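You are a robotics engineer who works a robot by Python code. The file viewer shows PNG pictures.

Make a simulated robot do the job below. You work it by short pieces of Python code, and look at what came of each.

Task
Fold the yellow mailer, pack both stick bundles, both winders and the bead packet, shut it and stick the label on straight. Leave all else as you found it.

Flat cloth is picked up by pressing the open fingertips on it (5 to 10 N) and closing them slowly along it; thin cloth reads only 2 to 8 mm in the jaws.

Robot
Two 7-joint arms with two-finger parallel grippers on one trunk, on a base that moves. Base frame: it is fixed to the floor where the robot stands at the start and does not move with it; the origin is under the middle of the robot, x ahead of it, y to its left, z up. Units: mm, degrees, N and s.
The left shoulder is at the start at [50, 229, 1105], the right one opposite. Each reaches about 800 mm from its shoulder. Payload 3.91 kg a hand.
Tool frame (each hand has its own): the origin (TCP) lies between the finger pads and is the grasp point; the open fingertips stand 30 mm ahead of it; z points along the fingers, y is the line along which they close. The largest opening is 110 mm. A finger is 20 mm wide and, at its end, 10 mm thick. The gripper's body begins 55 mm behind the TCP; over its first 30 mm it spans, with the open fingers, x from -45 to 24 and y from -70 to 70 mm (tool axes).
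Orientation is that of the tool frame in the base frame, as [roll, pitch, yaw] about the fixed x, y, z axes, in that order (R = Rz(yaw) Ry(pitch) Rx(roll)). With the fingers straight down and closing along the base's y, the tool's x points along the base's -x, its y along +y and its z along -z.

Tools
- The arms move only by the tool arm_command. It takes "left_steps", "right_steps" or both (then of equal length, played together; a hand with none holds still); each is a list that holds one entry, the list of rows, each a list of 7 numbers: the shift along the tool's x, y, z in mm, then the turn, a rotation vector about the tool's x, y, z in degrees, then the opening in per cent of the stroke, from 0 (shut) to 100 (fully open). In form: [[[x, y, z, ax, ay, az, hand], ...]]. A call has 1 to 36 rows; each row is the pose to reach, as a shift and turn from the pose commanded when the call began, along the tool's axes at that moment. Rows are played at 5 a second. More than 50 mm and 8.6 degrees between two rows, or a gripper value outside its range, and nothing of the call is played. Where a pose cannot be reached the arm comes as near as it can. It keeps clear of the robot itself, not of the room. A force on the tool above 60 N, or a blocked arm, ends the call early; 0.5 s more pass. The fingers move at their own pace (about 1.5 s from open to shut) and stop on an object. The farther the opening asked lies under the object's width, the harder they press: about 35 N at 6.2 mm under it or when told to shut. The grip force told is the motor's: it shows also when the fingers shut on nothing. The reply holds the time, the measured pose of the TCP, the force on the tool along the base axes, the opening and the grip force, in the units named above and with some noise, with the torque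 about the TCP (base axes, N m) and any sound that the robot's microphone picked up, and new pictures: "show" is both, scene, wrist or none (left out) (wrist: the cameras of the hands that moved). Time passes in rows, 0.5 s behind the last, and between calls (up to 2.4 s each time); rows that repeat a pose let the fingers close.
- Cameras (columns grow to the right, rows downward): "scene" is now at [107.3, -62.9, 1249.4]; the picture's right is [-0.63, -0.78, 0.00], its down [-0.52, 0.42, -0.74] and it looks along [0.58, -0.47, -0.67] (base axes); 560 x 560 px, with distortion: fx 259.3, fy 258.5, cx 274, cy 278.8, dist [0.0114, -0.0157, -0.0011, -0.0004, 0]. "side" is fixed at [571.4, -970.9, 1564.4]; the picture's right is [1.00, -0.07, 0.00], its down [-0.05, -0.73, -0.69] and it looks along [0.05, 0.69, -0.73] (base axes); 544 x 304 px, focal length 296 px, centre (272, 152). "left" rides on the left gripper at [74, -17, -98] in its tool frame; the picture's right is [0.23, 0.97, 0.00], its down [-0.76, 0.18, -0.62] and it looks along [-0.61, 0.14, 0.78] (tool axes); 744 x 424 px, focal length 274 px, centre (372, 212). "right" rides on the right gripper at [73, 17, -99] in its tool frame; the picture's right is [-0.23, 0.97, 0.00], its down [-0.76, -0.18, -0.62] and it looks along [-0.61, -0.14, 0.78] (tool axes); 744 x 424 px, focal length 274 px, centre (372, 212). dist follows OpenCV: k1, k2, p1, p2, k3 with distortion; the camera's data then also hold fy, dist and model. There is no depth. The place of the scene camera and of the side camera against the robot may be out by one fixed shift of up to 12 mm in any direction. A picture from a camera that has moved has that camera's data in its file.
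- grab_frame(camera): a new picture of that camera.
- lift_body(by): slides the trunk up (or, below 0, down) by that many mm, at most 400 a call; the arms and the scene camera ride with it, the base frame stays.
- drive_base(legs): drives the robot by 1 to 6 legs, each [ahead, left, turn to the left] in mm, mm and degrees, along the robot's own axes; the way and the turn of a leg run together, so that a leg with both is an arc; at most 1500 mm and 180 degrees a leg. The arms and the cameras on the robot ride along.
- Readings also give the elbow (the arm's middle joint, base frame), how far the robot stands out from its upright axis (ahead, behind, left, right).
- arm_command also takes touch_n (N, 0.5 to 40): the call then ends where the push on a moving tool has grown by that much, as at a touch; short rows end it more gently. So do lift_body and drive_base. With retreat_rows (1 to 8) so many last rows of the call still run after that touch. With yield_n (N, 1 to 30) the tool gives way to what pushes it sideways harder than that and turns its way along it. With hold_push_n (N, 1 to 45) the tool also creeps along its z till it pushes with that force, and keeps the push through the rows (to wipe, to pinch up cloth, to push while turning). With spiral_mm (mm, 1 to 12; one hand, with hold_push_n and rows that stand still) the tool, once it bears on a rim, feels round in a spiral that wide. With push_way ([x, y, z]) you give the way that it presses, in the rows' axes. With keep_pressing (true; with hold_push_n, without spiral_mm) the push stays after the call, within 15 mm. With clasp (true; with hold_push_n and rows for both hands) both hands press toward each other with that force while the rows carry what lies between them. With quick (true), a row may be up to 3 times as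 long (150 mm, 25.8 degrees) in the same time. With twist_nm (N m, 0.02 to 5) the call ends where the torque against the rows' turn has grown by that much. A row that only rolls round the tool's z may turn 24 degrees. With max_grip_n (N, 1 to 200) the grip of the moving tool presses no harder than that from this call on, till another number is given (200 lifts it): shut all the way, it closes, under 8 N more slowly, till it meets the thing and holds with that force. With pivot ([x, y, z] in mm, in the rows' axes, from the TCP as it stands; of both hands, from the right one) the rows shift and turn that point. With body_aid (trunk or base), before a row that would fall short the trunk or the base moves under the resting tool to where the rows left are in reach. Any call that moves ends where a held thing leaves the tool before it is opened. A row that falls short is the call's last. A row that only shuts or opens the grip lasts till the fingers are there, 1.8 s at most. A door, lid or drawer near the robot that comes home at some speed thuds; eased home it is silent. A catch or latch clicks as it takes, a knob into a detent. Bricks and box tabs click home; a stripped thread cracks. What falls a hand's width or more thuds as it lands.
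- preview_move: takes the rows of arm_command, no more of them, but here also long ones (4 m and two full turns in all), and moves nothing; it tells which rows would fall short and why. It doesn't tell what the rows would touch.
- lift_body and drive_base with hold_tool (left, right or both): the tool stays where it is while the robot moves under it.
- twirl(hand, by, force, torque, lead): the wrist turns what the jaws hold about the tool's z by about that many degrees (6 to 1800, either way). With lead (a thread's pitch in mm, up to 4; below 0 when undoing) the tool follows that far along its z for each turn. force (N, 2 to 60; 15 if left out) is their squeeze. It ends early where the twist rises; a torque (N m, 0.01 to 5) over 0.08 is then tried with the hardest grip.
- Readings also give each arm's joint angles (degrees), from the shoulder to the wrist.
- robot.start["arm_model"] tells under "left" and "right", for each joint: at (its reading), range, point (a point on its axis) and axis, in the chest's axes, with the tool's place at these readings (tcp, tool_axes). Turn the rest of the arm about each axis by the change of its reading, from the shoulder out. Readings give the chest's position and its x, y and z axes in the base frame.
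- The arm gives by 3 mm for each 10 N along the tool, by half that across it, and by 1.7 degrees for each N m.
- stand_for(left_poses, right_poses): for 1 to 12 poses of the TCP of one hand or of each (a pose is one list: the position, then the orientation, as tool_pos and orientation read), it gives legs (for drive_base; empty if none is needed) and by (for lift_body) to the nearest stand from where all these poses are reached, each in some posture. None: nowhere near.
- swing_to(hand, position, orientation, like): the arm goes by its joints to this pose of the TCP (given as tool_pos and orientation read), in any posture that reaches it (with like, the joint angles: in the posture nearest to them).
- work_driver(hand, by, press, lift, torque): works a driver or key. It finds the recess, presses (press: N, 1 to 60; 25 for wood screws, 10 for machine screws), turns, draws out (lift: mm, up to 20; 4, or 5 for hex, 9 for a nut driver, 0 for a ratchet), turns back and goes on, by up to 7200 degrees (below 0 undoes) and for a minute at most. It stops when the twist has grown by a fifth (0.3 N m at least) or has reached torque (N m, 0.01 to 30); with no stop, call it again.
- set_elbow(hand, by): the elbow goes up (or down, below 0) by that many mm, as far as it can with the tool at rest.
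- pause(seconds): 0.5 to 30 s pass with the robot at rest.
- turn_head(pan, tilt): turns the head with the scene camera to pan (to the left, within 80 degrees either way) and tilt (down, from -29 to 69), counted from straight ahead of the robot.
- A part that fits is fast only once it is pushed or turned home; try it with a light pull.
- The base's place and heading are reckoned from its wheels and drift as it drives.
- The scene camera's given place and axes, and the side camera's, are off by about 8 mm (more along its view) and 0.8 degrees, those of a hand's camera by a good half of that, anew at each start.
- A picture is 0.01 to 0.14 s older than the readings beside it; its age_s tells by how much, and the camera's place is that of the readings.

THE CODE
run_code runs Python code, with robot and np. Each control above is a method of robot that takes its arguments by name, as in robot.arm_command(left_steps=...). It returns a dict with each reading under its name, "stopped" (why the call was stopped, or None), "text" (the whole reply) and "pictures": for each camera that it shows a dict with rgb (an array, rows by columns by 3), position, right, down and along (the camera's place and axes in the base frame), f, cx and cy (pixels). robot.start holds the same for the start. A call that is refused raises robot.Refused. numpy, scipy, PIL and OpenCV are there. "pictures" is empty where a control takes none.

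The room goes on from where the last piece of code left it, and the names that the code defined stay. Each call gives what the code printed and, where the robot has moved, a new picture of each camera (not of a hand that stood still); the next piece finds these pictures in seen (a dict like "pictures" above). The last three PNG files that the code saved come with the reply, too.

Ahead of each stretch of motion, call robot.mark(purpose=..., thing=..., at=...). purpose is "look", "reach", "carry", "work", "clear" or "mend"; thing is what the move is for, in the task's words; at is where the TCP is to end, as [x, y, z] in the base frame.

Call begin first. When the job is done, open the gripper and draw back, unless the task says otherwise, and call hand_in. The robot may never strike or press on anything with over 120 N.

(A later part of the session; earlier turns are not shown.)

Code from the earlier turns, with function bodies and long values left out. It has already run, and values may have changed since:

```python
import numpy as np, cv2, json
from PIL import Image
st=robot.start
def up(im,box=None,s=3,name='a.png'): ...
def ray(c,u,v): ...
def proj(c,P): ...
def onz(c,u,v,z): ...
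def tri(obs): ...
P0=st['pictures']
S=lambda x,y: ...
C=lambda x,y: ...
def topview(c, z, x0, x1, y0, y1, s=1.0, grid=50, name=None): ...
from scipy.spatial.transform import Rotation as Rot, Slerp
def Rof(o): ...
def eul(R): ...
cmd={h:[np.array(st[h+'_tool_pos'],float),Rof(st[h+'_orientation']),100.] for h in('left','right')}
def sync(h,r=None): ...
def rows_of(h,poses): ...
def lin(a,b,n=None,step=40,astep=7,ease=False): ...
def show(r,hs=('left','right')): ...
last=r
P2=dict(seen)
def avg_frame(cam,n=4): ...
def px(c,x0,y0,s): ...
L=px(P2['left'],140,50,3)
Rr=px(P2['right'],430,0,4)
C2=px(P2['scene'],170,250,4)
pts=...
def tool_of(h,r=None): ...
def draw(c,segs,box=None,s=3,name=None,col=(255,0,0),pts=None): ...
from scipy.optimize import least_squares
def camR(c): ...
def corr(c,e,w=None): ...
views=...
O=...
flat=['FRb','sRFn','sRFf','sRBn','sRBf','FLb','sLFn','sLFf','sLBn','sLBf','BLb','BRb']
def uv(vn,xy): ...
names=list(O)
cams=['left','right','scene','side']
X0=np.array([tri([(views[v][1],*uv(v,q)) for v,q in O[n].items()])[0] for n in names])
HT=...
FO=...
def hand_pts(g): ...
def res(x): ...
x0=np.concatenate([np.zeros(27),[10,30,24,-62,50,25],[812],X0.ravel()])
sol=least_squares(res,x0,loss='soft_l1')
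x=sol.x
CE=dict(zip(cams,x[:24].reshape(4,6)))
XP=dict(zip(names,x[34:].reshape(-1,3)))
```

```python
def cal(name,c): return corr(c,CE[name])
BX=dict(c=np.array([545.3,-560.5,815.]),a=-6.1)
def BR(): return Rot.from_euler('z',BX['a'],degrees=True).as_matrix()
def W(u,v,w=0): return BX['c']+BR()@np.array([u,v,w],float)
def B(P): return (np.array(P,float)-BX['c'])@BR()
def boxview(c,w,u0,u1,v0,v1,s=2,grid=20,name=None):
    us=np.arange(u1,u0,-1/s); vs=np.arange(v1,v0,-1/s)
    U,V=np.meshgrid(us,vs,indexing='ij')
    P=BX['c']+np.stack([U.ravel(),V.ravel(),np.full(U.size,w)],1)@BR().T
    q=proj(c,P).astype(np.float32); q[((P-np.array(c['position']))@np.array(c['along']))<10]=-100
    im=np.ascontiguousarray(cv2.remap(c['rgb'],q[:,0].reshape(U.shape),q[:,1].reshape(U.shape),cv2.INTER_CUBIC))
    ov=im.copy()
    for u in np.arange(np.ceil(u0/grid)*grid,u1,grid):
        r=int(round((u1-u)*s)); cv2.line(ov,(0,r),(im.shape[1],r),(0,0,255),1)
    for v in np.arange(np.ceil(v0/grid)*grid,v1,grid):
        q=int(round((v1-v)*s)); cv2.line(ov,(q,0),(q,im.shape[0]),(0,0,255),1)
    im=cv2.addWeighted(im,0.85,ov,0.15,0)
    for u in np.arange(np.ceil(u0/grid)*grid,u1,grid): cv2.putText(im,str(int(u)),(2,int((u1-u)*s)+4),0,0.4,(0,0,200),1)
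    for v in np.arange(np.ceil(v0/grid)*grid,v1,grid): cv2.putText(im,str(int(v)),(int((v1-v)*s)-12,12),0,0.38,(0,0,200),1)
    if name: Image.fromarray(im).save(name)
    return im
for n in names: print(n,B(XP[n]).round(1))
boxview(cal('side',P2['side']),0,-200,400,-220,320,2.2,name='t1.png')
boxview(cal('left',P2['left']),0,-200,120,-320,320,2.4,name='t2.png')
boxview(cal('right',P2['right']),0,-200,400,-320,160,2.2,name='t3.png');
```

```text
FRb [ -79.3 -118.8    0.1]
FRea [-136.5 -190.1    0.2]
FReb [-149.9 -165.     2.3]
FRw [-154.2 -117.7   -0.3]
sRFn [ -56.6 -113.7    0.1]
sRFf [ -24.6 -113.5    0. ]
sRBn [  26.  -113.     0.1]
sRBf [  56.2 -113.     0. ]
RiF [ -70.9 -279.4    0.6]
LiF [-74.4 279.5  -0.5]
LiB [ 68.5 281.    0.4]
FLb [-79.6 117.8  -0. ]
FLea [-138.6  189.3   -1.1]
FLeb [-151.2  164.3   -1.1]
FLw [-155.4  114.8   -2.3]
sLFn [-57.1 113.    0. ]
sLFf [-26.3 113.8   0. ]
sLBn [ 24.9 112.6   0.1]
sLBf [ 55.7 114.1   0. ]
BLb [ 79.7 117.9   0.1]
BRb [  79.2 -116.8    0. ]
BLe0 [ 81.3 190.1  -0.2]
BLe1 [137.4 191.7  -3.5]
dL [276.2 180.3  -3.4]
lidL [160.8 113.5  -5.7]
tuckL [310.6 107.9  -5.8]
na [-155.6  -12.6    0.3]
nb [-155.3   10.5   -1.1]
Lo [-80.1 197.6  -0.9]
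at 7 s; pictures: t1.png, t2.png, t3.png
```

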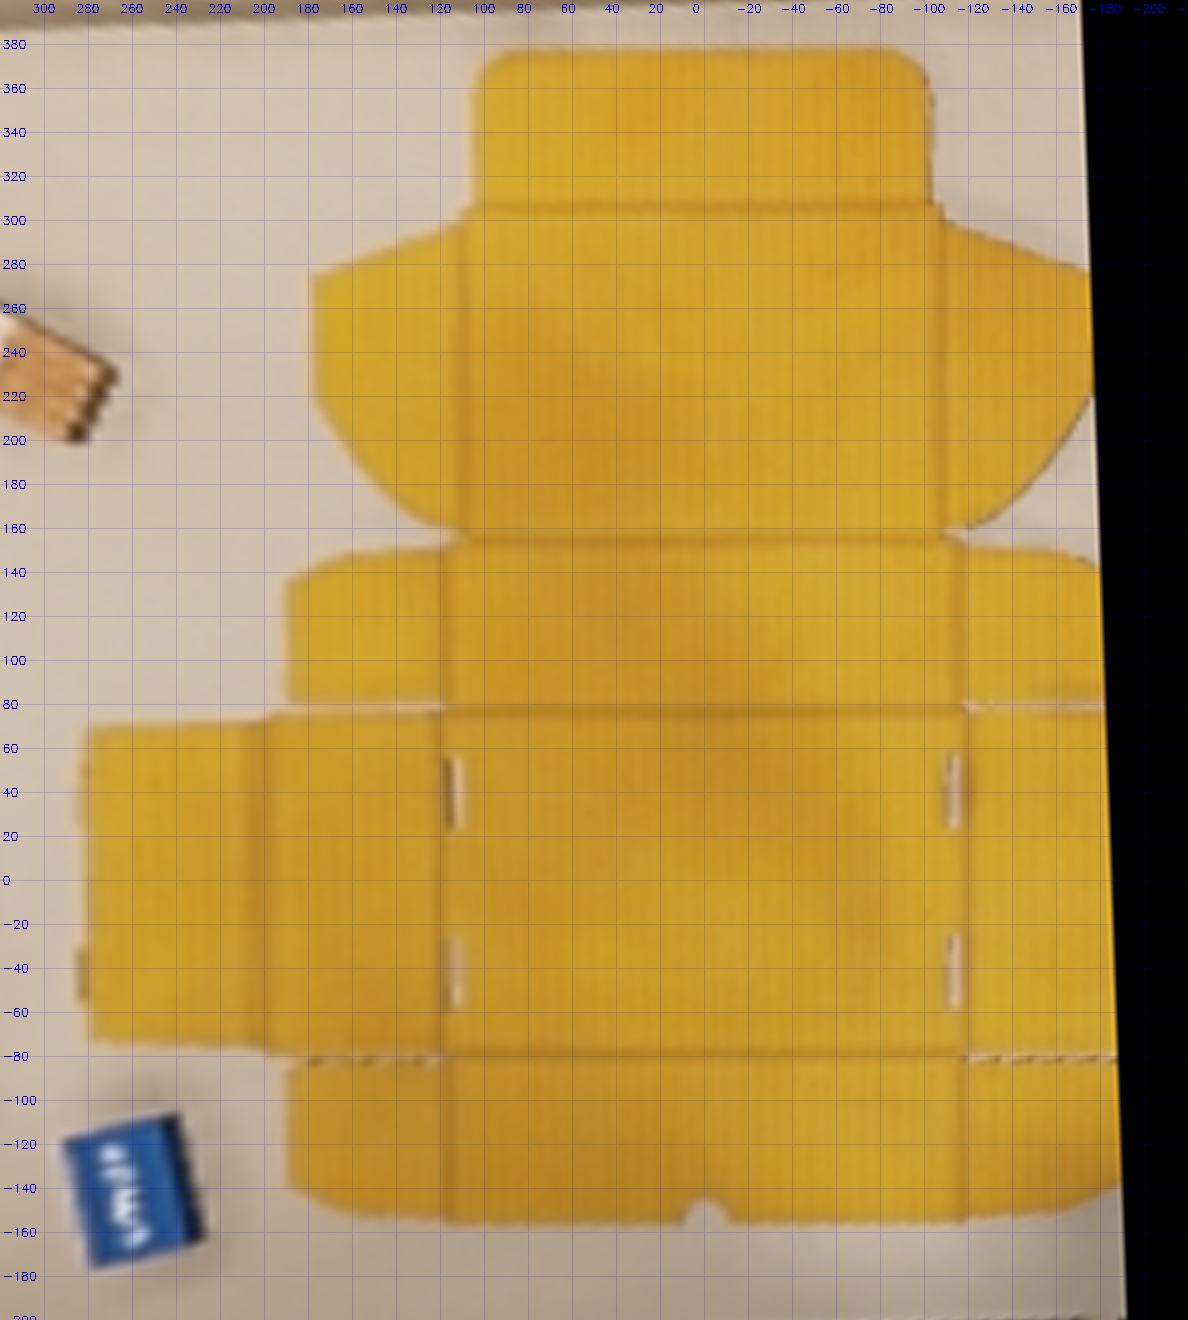

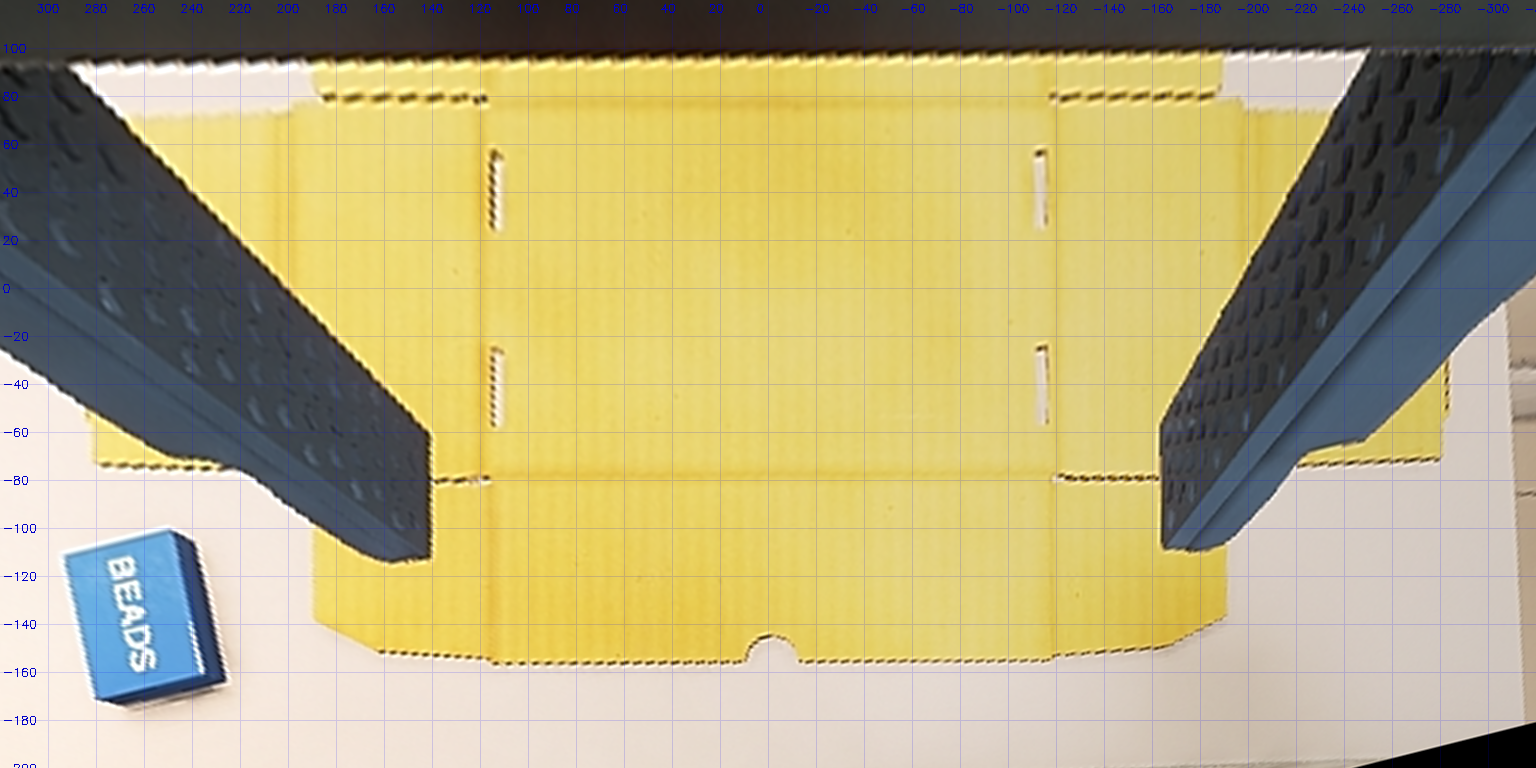

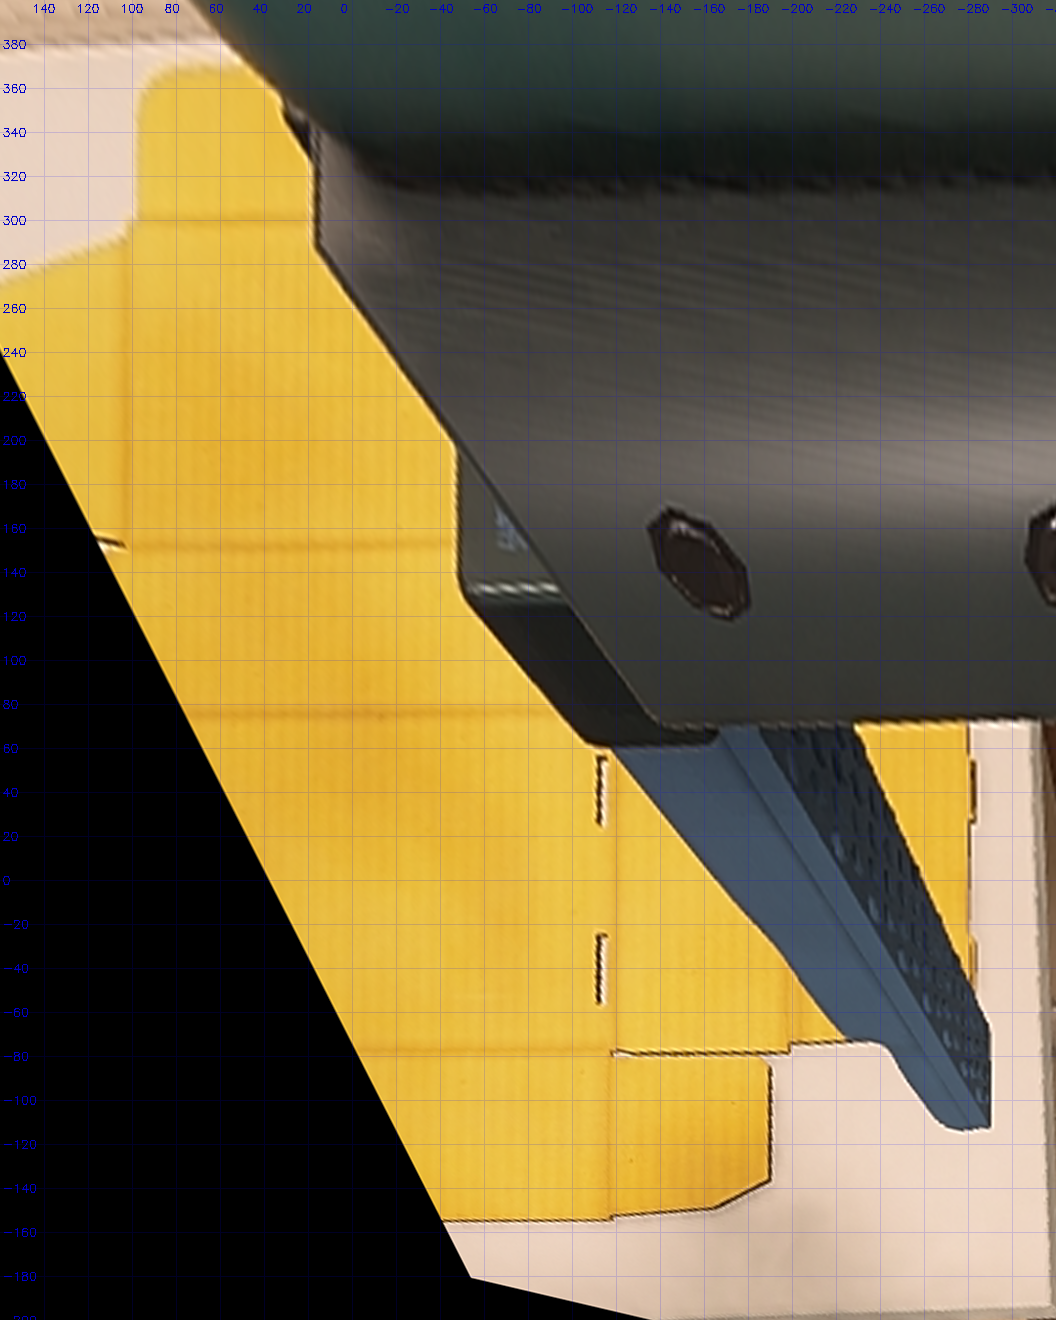

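```python
def Rx(a): return Rot.from_euler('x',a,degrees=True).as_matrix()
def Ry(a): return Rot.from_euler('y',a,degrees=True).as_matrix()
def Rz(a): return Rot.from_euler('z',a,degrees=True).as_matrix()
def hinge(p,R):
    T=np.eye(4);T[:3,:3]=R;T[:3,3]=np.array(p)-R@np.array(p);return T
def app(T,P): P=np.atleast_2d(np.array(P,float)); return P@T[:3,:3].T+T[:3,3]
ANG=dict(F=0,Bk=0,lid=0,tuck=0,FL=0,FR=0,BL=0,BR=0,dL=0,dR=0,oL=0,oR=0,iL=0,iR=0)
def frames(A):
    T={'base':np.eye(4)}
    T['F']=hinge((-77.5,0,0),Ry(A['F'])); T['Bk']=hinge((77.5,0,0),Ry(-A['Bk']))
    T['lid']=T['Bk']@hinge((154,0,0),Ry(-A['lid'])); T['tuck']=T['lid']@hinge((306,0,0),Ry(-A['tuck']))
    for s,k in((1,'L'),(-1,'R')):
        T['F'+k]=T['F']@hinge((0,117*s,0),Rx(s*A['F'+k])); T['B'+k]=T['Bk']@hinge((0,117*s,0),Rx(s*A['B'+k]))
        T['d'+k]=T['lid']@hinge((0,108*s,0),Rx(s*A['d'+k]))
        T['o'+k]=hinge((0,120*s,0),Rx(s*A['o'+k]))
        T['s'+k]=T['o'+k]@hinge((0,198*s,0),Rx(s*A['i'+k]/2)); T['i'+k]=T['s'+k]@hinge((0,204.5*s,0),Rx(s*A['i'+k]/2))
    return T
POLY={'base':[(-77.5,-120),(77.5,-120),(77.5,120),(-77.5,120)],'F':[(-77.5,-117),(-77.5,117),(-155,117),(-155,-117)],'Bk':[(77.5,-117),(154,-117),(154,117),(77.5,117)],
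 'lid':[(154,-108),(306,-108),(306,108),(154,108)],'tuck':[(306,-104),(360,-104),(372,-97),(377,-86),(377,86),(372,97),(360,104),(306,104)]}
for s,k in((1,'L'),(-1,'R')):
    e=[(80.5,117),(80.5,190),(137,190),(150,164),(153,117)]
    POLY['B'+k]=[(a,s*b) for a,b in e]; POLY['F'+k]=[(-a,s*b) for a,b in e]
    POLY['d'+k]=[(a,s*b) for a,b in[(159,108),(163,125),(178,148),(198,165),(222,178),(276,178),(299,108)]]
    POLY['o'+k]=[(a,s*b) for a,b in[(-78,120),(78,120),(78,198),(-78,198)]]
    POLY['s'+k]=[(a,s*b) for a,b in[(-74,198),(74,198),(74,204.5),(-74,204.5)]]
    POLY['i'+k]=[(a,s*b) for a,b in[(-74,204.5),(74,204.5),(71,280),(55,280),(54,283),(27,283),(26,280),(-26,280),(-27,283),(-54,283),(-55,280),(-71,280)]]
def Wp(P): return BX['c']+np.atleast_2d(P)@BR().T
def wire(A=None,keys=None):
    T=frames({**ANG,**(A or {})})
    return [Wp(app(T[k],[(a,b,0) for a,b in POLY[k]+POLY[k][:1]])) for k in (keys or POLY)]
from matplotlib.path import Path as MPath
PS={}
for k,pl in POLY.items():
    pl=np.array(pl,float); g=np.array([(a,b) for a in np.arange(pl[:,0].min(),pl[:,0].max(),5) for b in np.arange(pl[:,1].min(),pl[:,1].max(),5)])
    g=g[MPath(pl).contains_points(g)]
    ed=np.concatenate([np.linspace(a,b,int(np.linalg.norm(a-b)/4)+2) for a,b in zip(pl,np.roll(pl,-1,0))])
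    g=np.concatenate([g,ed]); PS[k]=np.c_[g,np.zeros(len(g))]
# hand model: boxes (centre, half) in tool frame
def hand_boxes(h,op):
    cy=-17 if h=='left' else 17; b={}
    for s in(-1,1):
        b['f%+d'%s]=((0,s*(op/2+5),17),(10,5,13)); b['g%+d'%s]=((0,s*(op/2+8),-26),(10,8,30))
    b['body']=((-10.5,0,-88),(34.5,70,33)); b['cam']=((82,cy,-108),(26,27,24)); b['carm']=((50,cy*.6,-132),(30,14,14))
    b['cyl']=((0,0,-135),(42,42,20)); b['wr']=((0,0,-190),(52,52,45))
    return b
def sdist(Pt,c,hf):
    q=np.abs(Pt-np.array(c))-np.array(hf); return np.linalg.norm(np.maximum(q,0),axis=1)+np.minimum(q.max(1),0)
CORN=np.array([(a,b,c) for a in(-1,0,1) for b in(-1,0,1) for c in(-1,0,1)],float)
def hand_cloud(h,pose):
    p,R,g=pose; return {k:p+(np.array(c)+CORN*np.array(hf))@R.T for k,(c,hf) in hand_boxes(h,g*1.1).items()}
def clear(h,pose,A=None,other=None,thr=15):
    p,R,g=pose; T=frames({**ANG,**(A or {})}); out=[]; hb=hand_boxes(h,g*1.1)
    for k in POLY:
        Pt=(Wp(app(T[k],PS[k]))-p)@R
        for n,(c,hf) in hb.items():
            d=sdist(Pt,c,hf).min()
            if d<thr: out.append((n,k,round(float(d))))
    for n,cl in hand_cloud(h,pose).items():
        d=cl[:,2].min()-BX['c'][2]+1.5
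        if d<thr and n[0] not in 'fg': out.append((n,'table',round(float(d))))
    if other is not None:
        oh='left' if h=='right' else 'right'
        Pt=(np.concatenate(list(hand_cloud(oh,other).values()))-p)@R
        d=min(sdist(Pt,c,hf).min() for c,hf in hb.values())
        Pt=(np.concatenate(list(hand_cloud(h,pose).values()))-other[0])@other[1]
        d=min(d,min(sdist(Pt,c,hf).min() for c,hf in hand_boxes(oh,other[2]*1.1).values()))
        if d<40: out.append(('hands',round(float(d))))
    return out
AM=st['arm_model']
def fk(h,q,r=None):
    r=r or last; m=AM[h]; T=np.eye(4); pts=[]
    for i in range(7):
        pts.append(app(T,m['point'][i])[0]); a=np.array(m['axis'][i]);a=a/np.linalg.norm(a)
        T=T@hinge(m['point'][i],Rot.from_rotvec(a*(q[i]-m['at'][i]),degrees=True).as_matrix())
    Cx=np.array(r['chest axes']).T; cp=np.array(r['chest position'])
    return cp+Cx@app(T,m['tcp'])[0], Cx@T[:3,:3]@np.array(m['tool_axes']).T, [cp+Cx@p for p in pts]
def ik(h,p,R,q0,r=None,wq=0.05):
    lo,hi=np.array(AM[h]['range']).T
    def f(q):
        pp,RR,_=fk(h,q,r); U,_,Vt=np.linalg.svd(R.T@RR)
        return np.r_[pp-p,3*Rot.from_matrix(U@Vt).as_rotvec(degrees=True),wq*(q-q0)]
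    s=least_squares(f,np.clip(q0,lo+1.1,hi-1.1),bounds=(lo+1,hi-1))
    return s.x,np.linalg.norm(s.fun[:6])
for h in('left','right'):
    p,R,pts=fk(h,last[h+'_joint angles']); print(p,last[h+'_tool_pos'],eul(R),last[h+'_elbow'],pts[3],pts[1])
print(last['chest axes'])
R0b=np.diag([-1.,1,-1])
def ori(pitch=0,roll=0,yaw=0,spin=0):
    # box frame; pitch>0: fingers point away from robot; roll>0: fingers point to the left; spin: about the vertical before tilting
    return BR()@Rz(yaw)@Rx(roll)@Ry(-pitch)@Rz(spin)@R0b
def at(Pb,R,tp,g): return (W(*Pb)-R@np.array(tp,float),R,g)
draw(cal('side',P2['side']),wire(),(150,140,420,304),5,'a.png');
```

```text
Traceback (most recent call last):
  File "code12", line 32, in <module>
    from matplotlib.path import Path as MPath
ModuleNotFoundError: No module named 'matplotlib'
at 7 s; pictures: none, as the robot has not moved
```

```python
PS={}
for k,pl in POLY.items():
    pl=np.array(pl,float); g=np.array([(a,b) for a in np.arange(pl[:,0].min(),pl[:,0].max(),5) for b in np.arange(pl[:,1].min(),pl[:,1].max(),5)])
    g=g[[cv2.pointPolygonTest(pl.astype(np.float32),(float(a),float(b)),False)>=0 for a,b in g]]
    ed=np.concatenate([np.linspace(a,b,int(np.linalg.norm(a-b)/4)+2) for a,b in zip(pl,np.roll(pl,-1,0))])
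    g=np.concatenate([g,ed]); PS[k]=np.c_[g,np.zeros(len(g))]
def hand_boxes(h,op):
    cy=-17 if h=='left' else 17; b={}
    for s in(-1,1):
        b['f%+d'%s]=((0,s*(op/2+5),17),(10,5,13)); b['g%+d'%s]=((0,s*(op/2+8),-26),(10,8,30))
    b['body']=((-10.5,0,-88),(34.5,70,33)); b['cam']=((82,cy,-108),(26,27,24)); b['carm']=((50,cy*.6,-132),(30,14,14))
    b['cyl']=((0,0,-135),(42,42,20)); b['wr']=((0,0,-190),(52,52,45))
    return b
def sdist(Pt,c,hf):
    q=np.abs(Pt-np.array(c))-np.array(hf); return np.linalg.norm(np.maximum(q,0),axis=1)+np.minimum(q.max(1),0)
CORN=np.array([(a,b,c) for a in(-1,0,1) for b in(-1,0,1) for c in(-1,0,1)],float)
def hand_cloud(h,pose):
    p,R,g=pose; return {k:p+(np.array(c)+CORN*np.array(hf))@R.T for k,(c,hf) in hand_boxes(h,g*1.1).items()}
def clear(h,pose,A=None,other=None,thr=15):
    p,R,g=pose; T=frames({**ANG,**(A or {})}); out=[]; hb=hand_boxes(h,g*1.1)
    for k in POLY:
        Pt=(Wp(app(T[k],PS[k]))-p)@R
        for n,(c,hf) in hb.items():
            d=sdist(Pt,c,hf).min()
            if d<(thr if n[0] not in 'fg' else min(thr,5)): out.append('%s/%s %.0f'%(n,k,d))
    for n,cl in hand_cloud(h,pose).items():
        d=cl[:,2].min()-BX['c'][2]+1.5
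        if d<thr and n[0] not in 'fg': out.append('%s/table %.0f'%(n,d))
    if other is not None:
        oh='left' if h=='right' else 'right'
        Pt=(np.concatenate(list(hand_cloud(oh,other).values()))-p)@R
        d=min(sdist(Pt,c,hf).min() for c,hf in hb.values())
        Pt=(np.concatenate(list(hand_cloud(h,pose).values()))-other[0])@other[1]
        d=min(d,min(sdist(Pt,c,hf).min() for c,hf in hand_boxes(oh,other[2]*1.1).values()))
        if d<40: out.append('hands %.0f'%d)
    return out
AM=st['arm_model']
def fk(h,q,r=None):
    r=r or last; m=AM[h]; T=np.eye(4); pts=[]
    for i in range(7):
        pts.append(app(T,m['point'][i])[0]); a=np.array(m['axis'][i]);a=a/np.linalg.norm(a)
        T=T@hinge(m['point'][i],Rot.from_rotvec(a*(q[i]-m['at'][i]),degrees=True).as_matrix())
    Cx=np.array(r['chest axes']).T; cp=np.array(r['chest position'])
    return cp+Cx@app(T,m['tcp'])[0], Cx@T[:3,:3]@np.array(m['tool_axes']).T, [cp+Cx@p for p in pts]
def ik(h,p,R,q0,r=None,wq=0.05):
    lo,hi=np.array(AM[h]['range']).T; q0=np.array(q0,float)
    def f(q):
        pp,RR,_=fk(h,q,r); U,_,Vt=np.linalg.svd(R.T@RR)
        return np.r_[pp-p,3*Rot.from_matrix(U@Vt).as_rotvec(degrees=True),wq*(q-q0)]
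    s=least_squares(f,np.clip(q0,lo+1.1,hi-1.1),bounds=(lo+1,hi-1))
    return s.x,np.linalg.norm(s.fun[:6])
for h in('left','right'):
    p,R,pts=fk(h,last[h+'_joint angles']); print(p,last[h+'_tool_pos'],eul(R),last[h+'_elbow'],pts[3],pts[1])
print(last['chest axes'])
R0b=np.diag([-1.,1,-1])
def ori(pitch=0,roll=0,yaw=0,spin=0):
    # box frame; pitch>0: fingers point away from robot; roll>0: fingers point to the left; spin: about the vertical before tilting
    return BR()@Rz(yaw)@Rx(roll)@Ry(-pitch)@Rz(spin)@R0b
def at(Pb,R,tp,g): return (W(*Pb)-R@np.array(tp,float),R,g)
print(BR().T@ori(30,0)[:,2],BR().T@ori(0,30)[:,2])
draw(cal('side',P2['side']),wire(),(150,140,420,304),5,'a.png');
```

```text
[ 350.77 -576.62 1060.27] [350.0, -577.0, 1061.0] [-179.95   -0.01  174.66] [435.0, -292.0, 1205.9] [ 435.59 -291.43 1205.97] [ 142.25 -282.99 1104.22]
[ 316.63 -933.35 1025.31] [316.7, -932.5, 1026.7] [-179.95    0.01  174.51] [38.5, -1040.3, 1164.2] [   40.04 -1038.49  1162.02] [  98.7  -738.92 1104.4 ]
[[0.9955, -0.0951, 0.0002], [0.0951, 0.9955, -0.0004], [-0.0002, 0.0004, 1.0]]
[ 0.5   0.   -0.87] [-0.    0.5  -0.87]
at 7 s; pictures: a.png
```

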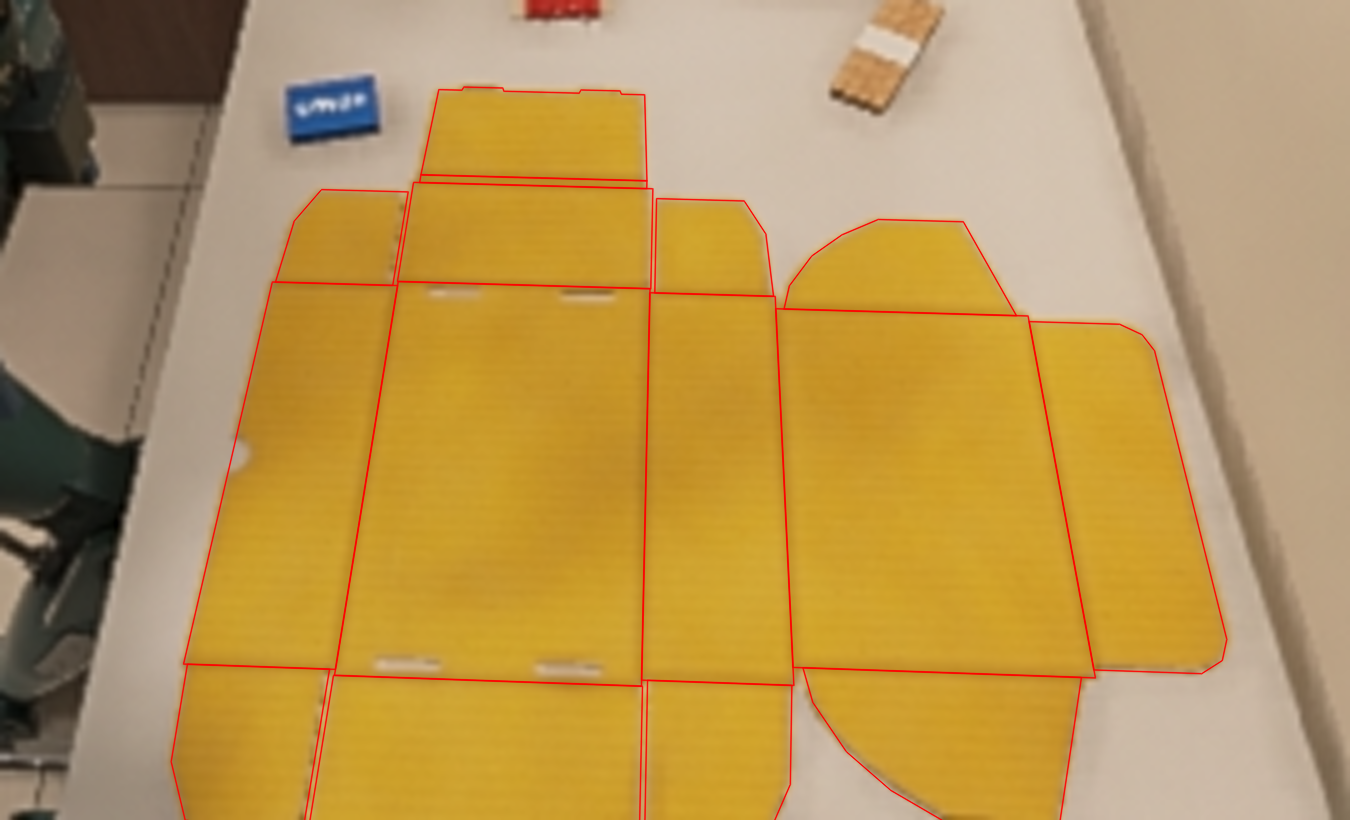

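```python
def on_panel(key,A,uv_,Rl,tp,g):
    T=frames({**ANG,**A})[key]; P=app(T,(*uv_,0)[:3])[0]; R=BR()@T[:3,:3]@Rl
    return at(P,R,tp,g)
def earR(gam): # fingers in the plane of a right-side flap, pointing to its hinge, turned by gam toward -u
    return Rz(gam)@Rx(90)@R0b
Lhold=at((-50,35,0),ori(30,0),(10,0,30),100)
q,e=ik('left',Lhold[0],Lhold[1],last['left_joint angles']); print('L',q,e,fk('left',q)[2][3])
q=last['right_joint angles']
pz=at((108,-192,0),ori(0,0),(0,-22,30),40); q,e=ik('right',pz[0],pz[1],q); print('R',q,e,fk('right',q)[2][3],clear('right',pz,{},Lhold))
for th,ph,gam in[(0,55,0),(20,52,8),(45,42,20),(70,22,33),(90,0,40),(105,0,40),(120,0,42),(130,0,42)]:
    A=dict(Bk=th,BR=ph)
    pz=on_panel('BR',A,(108,-140),earR(gam),(0,0,30),3); q,e=ik('right',pz[0],pz[1],q)
    print(th,B(pz[0]).round(),(BR().T@pz[1][:,2]),q.round(),round(e,1),clear('right',pz,A,Lhold,25),clear('left',Lhold,A,None,25))
```

```text
L [  92.18   18.76 -110.53  116.56 -127.62   77.86  -73.78] 0.0947323532324843 [ 448.24 -229.84 1108.6 ]
R [  69.47   23.18  -64.09   63.35 -114.72   96.29 -144.89] 0.16032060143656657 [ 364.   -870.25 1010.24] ['f-1/BR 2', 'f+1/BR 0']
0 [ 108. -147.   43.] [ 0.    0.57 -0.82] [  60.   28.  -46.   63.  -95.   86. -156.] 0.0 ['f-1/BR 2', 'g-1/BR 2', 'f+1/BR 2', 'g+1/BR 2'] ['f-1/base 1', 'f+1/base 1']
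20 [  96. -149.   51.] [ 0.14  0.61 -0.78] [  53.   33.  -43.   76.  -96.   78. -163.] 0.0 ['f-1/BR 2', 'g-1/BR 2', 'f+1/BR 2', 'g+1/BR 2'] ['f-1/base 1', 'f+1/base 1']
45 [  82. -155.   53.] [ 0.2   0.7  -0.69] [  54.   45.  -55.   89.  -90.   61. -171.] 22.3 ['f-1/BR 2', 'g-1/BR 2', 'f+1/BR 2', 'g+1/BR 2'] ['f-1/base 1', 'f+1/base 1']
70 [  77. -162.   50.] [ 0.11  0.78 -0.62] [ 102.   49. -128.  103.  -90.   11. -171.] 76.8 ['f-1/BR 2', 'g-1/BR 2', 'f+1/BR 2', 'g+1/BR 2', 'cam/iR 22', 'cam/table 23'] ['f-1/base 1', 'f+1/base 1']
90 [  78. -163.   50.] [ 0.    0.77 -0.64] [ 103.   33. -146.   69. -163.  -54. -118.] 20.6 ['f-1/BR 2', 'g-1/BR 2', 'f+1/BR 2', 'g+1/BR 2', 'body/dR 10', 'cam/table 23'] ['f-1/base 1', 'f+1/base 1']
105 [  65. -163.   48.] [ 0.17  0.77 -0.62] [ 107.   39. -146.   83. -163.  -37. -133.] 9.8 ['f-1/BR 2', 'g-1/BR 2', 'f+1/BR 2', 'g+1/BR 2', 'body/dR 10', 'cam/iR 16', 'cam/table 10'] ['f-1/base 1', 'f+1/base 1']
120 [  52. -162.   44.] [ 0.33  0.74 -0.58] [ 108.   45. -143.   95. -163.  -21. -149.] 0.0 ['f-1/BR 2', 'g-1/BR 2', 'f+1/BR 2', 'g+1/BR 2', 'body/dR 7', 'cam/iR 11', 'cam/table 2'] ['f-1/base 1', 'f+1/base 1']
130 [  45. -162.   39.] [ 0.43  0.74 -0.51] [ 100.   53. -133.   99. -163.  -14. -163.] 0.1 ['f-1/BR 2', 'g-1/BR 2', 'f+1/BR 2', 'g+1/BR 2', 'body/dR 7', 'body/oR 20', 'body/sR 16', 'body/iR 9', 'cam/iR 5', 'body/table 10', 'cam/table -6'] ['f-1/base 1', 'f+1/base 1', 'body/lid 17', 'cyl/lid 19', 'wr/lid 16', 'body/tuck 19', 'cyl/tuck 14', 'wr/tuck -4', 'body/dL 18']
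at 7 s; pictures: none, as the robot has not moved
```

```python
FLIP=np.diag([-1.,-1,1])
q=np.array(last['right_joint angles']); q[6]+=180
pz=at((240,-180,0),ori(30,0,0,180),(-10,22,30),40); q,e=ik('right',pz[0],pz[1],q); print('R',q,e,fk('right',q)[2][3],clear('right',pz,{},Lhold))
q00=q.copy()
for gs in ([-30,-30,-30,-30,-30,-30,-30],[-30,-22,-12,-3,5,5,5]):
  q=q00.copy()
  for (th,ph),gam in zip([(0,60),(20,55),(45,42),(70,22),(90,5),(105,0),(120,0)],gs):
    A=dict(Bk=th,dR=ph)
    pz=on_panel('dR',A,(255,-130),earR(gam)@FLIP,(0,0,30),3); q,e=ik('right',pz[0],pz[1],q)
    print(th,B(pz[0]).round(),(BR().T@pz[1][:,2]),q.round(),round(e,1),B(fk('right',q)[2][3]).round(),[c for c in clear('right',pz,A,Lhold,25) if c[0] not in 'fg'])
```

```text
R [  71.17   15.17  -65.66   47.09 -131.4    64.82   31.7 ] 0.2158381499331179 [ 381.7  -829.82 1014.14] ['f-1/dR 1', 'f+1/dR 2']
0 [ 240. -132.   42.] [ 0.5   0.43 -0.75] [  66.   17.  -50.   44. -112.   56.   22.] 0.0 [-144. -295.  177.] []
20 [ 217. -136.   93.] [ 0.71  0.5  -0.5 ] [  54.   28.  -44.   72. -120.   42.   28.] 0.1 [-188. -354.  136.] []
45 [ 170. -144.  138.] [ 0.76  0.64 -0.06] [ 37.  31. -30.  86. -96.  24.  -8.] 0.2 [-248. -374.   82.] []
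70 [ 116. -152.  159.] [0.48 0.8  0.36] [ 27.  13.  -1.  78. -62.  58. -65.] 0.1 [-269. -293.   30.] ['wr/table 14']
90 [  73. -156.  162.] [0.08 0.86 0.5 ] [ 34.  11.   2.  63. -52.  87. -83.] 0.1 [-239. -285.   48.] ['wr/iR 23', 'wr/table 1']
105 [  35. -156.  157.] [-0.13  0.87  0.48] [ 34.  12.   2.  62. -50.  99. -94.] 0.0 [-238. -285.   49.] ['wr/iR 14', 'wr/table -12']
120 [  -4. -156.  141.] [-0.25  0.87  0.43] [  30.   12.    2.   67.  -52.  106. -106.] 0.0 [-254. -286.   37.] ['body/iR 20', 'cyl/iR 21', 'wr/iR 1', 'body/table 21', 'cyl/table 23', 'wr/table -25']
0 [ 240. -132.   42.] [ 0.5   0.43 -0.75] [  66.   17.  -50.   44. -112.   56.   22.] 0.0 [-144. -295.  177.] []
20 [ 220. -137.   95.] [ 0.61  0.53 -0.59] [  59.   26.  -45.   65. -111.   50.   21.] 0.0 [-172. -346.  156.] []
45 [ 174. -146.  145.] [ 0.61  0.73 -0.32] [ 48.  33. -33.  80. -94.  46.  -4.] 0.1 [-214. -381.  123.] []
70 [ 119. -156.  172.] [ 0.37  0.93 -0.08] [ 40.  29. -17.  79. -72.  63. -44.] 0.1 [-234. -370.   92.] []
90 [  73. -160.  180.] [ 0.09  0.99 -0.09] [ 42.  29. -15.  76. -65.  81. -67.] 0.0 [-227. -370.   99.] []
105 [  31. -160.  174.] [ 0.02  1.   -0.08] [ 35.  30. -11.  84. -64.  84. -80.] 0.0 [-252. -377.   81.] []
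120 [ -13. -160.  156.] [ 0.04  1.   -0.08] [ 24.  31.  -5.  96. -65.  82. -93.] 0.0 [-296. -381.   54.] []
at 7 s; pictures: none, as the robot has not moved
```

```python
def mixp(a,b,t):
    return (a[0]+(b[0]-a[0])*t, a[1]@Rot.from_rotvec(Rot.from_matrix(a[1].T@b[1]).as_rotvec()*t).as_matrix(), a[2]+(b[2]-a[2])*t)
def angd(Ra,Rb): return np.degrees(Rot.from_matrix(Ra.T@Rb).magnitude())
def dense(wps,blend=30,m=24):
    wps=[(np.array(p,float),np.array(R),float(g)) for p,R,g in wps]
    out=[wps[0]]; cur=wps[0]
    for i in range(1,len(wps)):
        a,b=wps[i-1],wps[i]
        if i<len(wps)-1 and blend>0:
            c=wps[i+1]
            la=max(np.linalg.norm(b[0]-a[0]),5*angd(a[1],b[1]),1e-6); lc=max(np.linalg.norm(c[0]-b[0]),5*angd(c[1],b[1]),1e-6)
            s=mixp(b,a,min(.5,blend/la)); e=mixp(b,c,min(.5,blend/lc))
            out+=[mixp(cur,s,t) for t in np.arange(1,m+1)/m]
            out+=[mixp(mixp(s,b,t),mixp(b,e,t),t) for t in np.arange(1,9)/8]; cur=e
        else:
            out+=[mixp(cur,b,t) for t in np.arange(1,m+1)/m]; cur=b
    return out
def cost(D,v,a):
    return np.r_[0,np.cumsum([max(np.linalg.norm(q[0]-p[0])/v,angd(p[1],q[1])/a,abs(q[2]-p[2])/14,1e-6) for p,q in zip(D[:-1],D[1:])])]
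def prof(n,ease=True):
    w=np.ones(n)
    if ease and n>=3: w[0]=w[-1]=0.5
    if ease and n>=6: w[0]=0.4;w[1]=0.8;w[-1]=0.3;w[-2]=0.7
    return np.cumsum(w)/w.sum(),w.sum()
def sample(D,c,n,ease=True):
    out=[]
    for s in prof(n,ease)[0]*c[-1]:
        i=min(max(np.searchsorted(c,s),1),len(D)-1); out.append(mixp(D[i-1],D[i],min(1,(s-c[i-1])/(c[i]-c[i-1]))))
    return out
def plan(L=None,R=None,v=40,a=8,blend=30,ease=True,n=None,hold=0):
    Ds={h:dense([tuple(cmd[h])]+list(w),blend) for h,w in(('left',L),('right',R)) if w}
    cs={h:cost(D,v,a) for h,D in Ds.items()}; tot=max(c[-1] for c in cs.values())
    k=n or 1
    while prof(k,ease)[1]<tot-1e-6: k+=1
    P={h:sample(Ds[h],cs[h],k,ease) for h in Ds}
    return {h:p+[p[-1]]*hold for h,p in P.items()}
def prev(P):
    t=robot.preview_move(**{h+'_steps':[rows_of(h,p)] for h,p in P.items()})['text']; print(len(next(iter(P.values()))),'rows:',t); return t
LOG=[]
def run(P,quiet=False,**kw):
    global last
    n=len(next(iter(P.values())))
    for i in range(0,n,36):
        Q={h:p[i:i+36] for h,p in P.items()}
        r=robot.arm_command(**{h+'_steps':[rows_of(h,p)] for h,p in Q.items()},**kw); last=r; LOG.append(r)
        for h,p in Q.items():
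            cmd[h]=[np.array(p[-1][0],float),p[-1][1],p[-1][2]]
            if r['stopped'] or 'hold_push_n' in kw or 'yield_n' in kw: sync(h,r)
        if r['stopped']: break
    if not quiet: rep(r,list(P))
    return r
def rep(r,hs=('left','right')):
    show(r,())
    for h in('left','right'):
        p,R=tool_of(h,r)
        print(' ',h,'box',B(p).round(1),'err',(B(p)-B(cmd[h][0])).round(1),round(angd(R,cmd[h][1]),1),'F',(np.array(r[h+'_wrist_force'])@BR()).round(1),'T',(np.array(r[h+'_ft_torque'])@BR()).round(2),'op',r[h+'_opening'],'gf',r[h+'_gripper_force'], ('q '+str(np.round(r[h+'_joint angles']))) if h in hs else '')
def mark(purpose,thing,pose): robot.mark(purpose=purpose,thing=thing,at=[float(round(x,1)) for x in pose[0]])
def shift(pose,du=0,dv=0,dw=0,g=None): return (pose[0]+BR()@np.array([du,dv,dw],float),pose[1],pose[2] if g is None else g)
def chk(P,A=None,thr=12,fing=False):
    n=len(next(iter(P.values())))
    for i in range(n):
        for h in P:
            oh='left' if h=='right' else 'right'
            o=P[oh][i] if oh in P else tuple(cmd[oh])
            c=[x for x in clear(h,P[h][i],A(i/(max(n-1,1))) if callable(A) else A,o,thr) if fing or x[0] not in 'fg']
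            if c: print('  row',i,h,c)
Rd=ori(30,1.8,0,180); TPd=(-10,55,30)
Rhov=at((240,-186,22),Rd,TPd,100)
Lhov=shift(Lhold,dw=22)
P=plan(L=[shift(Lhold,du=-25,dw=90),Lhov],R=[at((30,-270,170),ori(12,0,0,-90),(0,0,0),100),shift(Rhov,du=-10,dw=45),Rhov])
prev(P); chk(P)
```

```text
26 rows: right hand would fall short: row 24, 25, 26 (row 24: joint 4 at its end (1 is at the shoulder); short by 20.0 mm and 244.0 degrees; another posture of the arm reaches the last pose; with body_aid the robot looks for a place from which the rows are in reach)
at 7 s; pictures: scene, side
```

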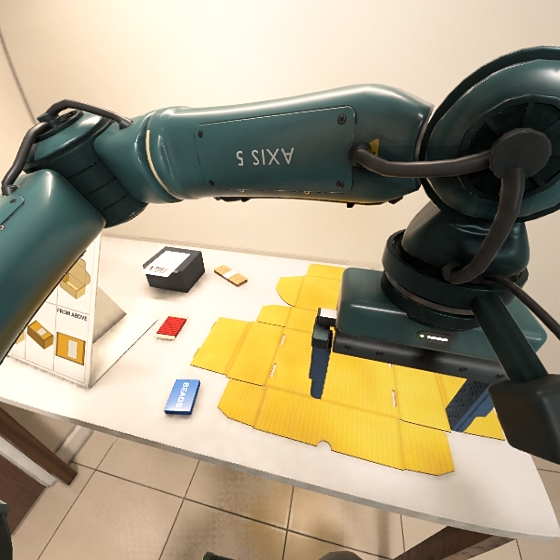

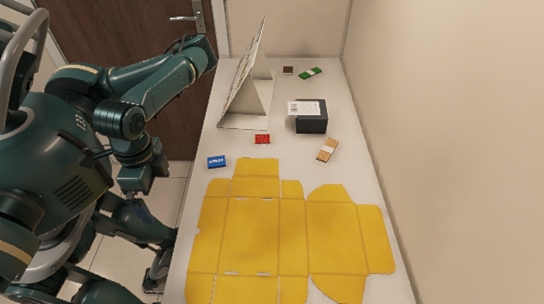

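```python
def rows_of(h,poses):
    p0,R0,_=cmd[h]; out=[]; pv=np.zeros(3)
    for p,R,g in poses:
        d=R0.T@(np.array(p)-p0); rv=Rot.from_matrix(R0.T@R).as_rotvec(degrees=True); m=np.linalg.norm(rv)
        if m>90:
            alt=rv*(m-360)/m
            if np.linalg.norm(alt-pv)<np.linalg.norm(rv-pv): rv=alt
        pv=rv; out.append([float(x) for x in (*d,*rv,min(100,max(0,g)))])
    return out
P=plan(L=[shift(Lhold,du=-25,dw=90),Lhov],R=[at((30,-270,170),ori(12,0,0,-90),(0,0,0),100),shift(Rhov,du=-10,dw=45),Rhov])
prev(P)
rw=np.array(rows_of('right',P['right'])); print(np.linalg.norm(np.diff(rw[:,3:6],axis=0),axis=1).round(1))
```

```text
26 rows: every row is in reach
[6.3 7.9 7.9 7.9 7.9 7.9 7.9 7.9 7.9 7.9 7.9 7.9 7.9 7.9 7.9 8.  8.  8.
 8.  8.  8.  8.  7.9 1.  0. ]
at 7 s; pictures: scene, side
```

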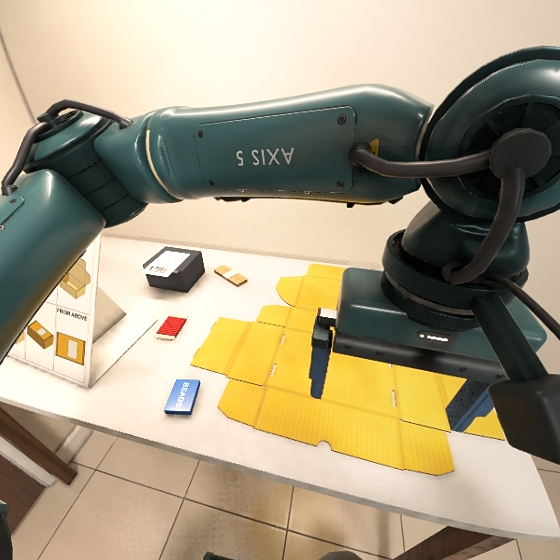

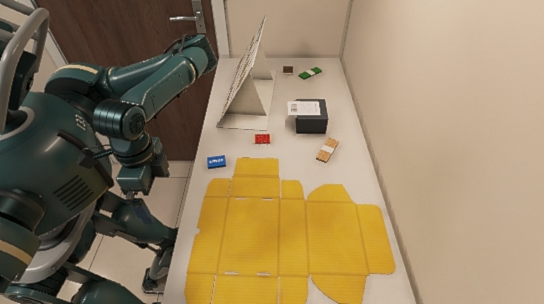

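```python
mark('reach','yellow mailer: base and lid flap',Rhov)
r=run(P)
r=robot.turn_head(pan=-10,tilt=42); last=r
def look(cams=('scene','side','left','right')):
    global V
    V={k:cal(k,robot.grab_frame(camera=k)['pictures'][k]) for k in cams}
    return V
look()
draw(V['right'],wire(),None,2,'a.png'); draw(V['left'],wire(),None,2,'b.png');
```

```text
t 12.4 stopped: None
  | left joints allow a turn about the tool's z of: [120.0, -290.0]
  | right joints allow a turn about the tool's z of: [150.0, -210.0]
  left box [-54.2  36.1  52.3] err [ 2.1  1.1 -0.7] 0.2 F [-0.3  0.6 -1.3] T [0.01 0.   0.  ] op 109.9 gf 0.1 q [  93.   20. -108.  117. -125.   79.  -75.]
  right box [ 232.9 -130.6   56.6] err [-0.8  1.4  1.9] 0.2 F [ 0.6 -0.   0.5] T [-0.04 -0.   -0.02] op 109.9 gf 0.0 q [  70.   12.  -57.   48. -137.   69.   31.]
at 14 s; pictures: scene, right, left, side, a.png, b.png
```

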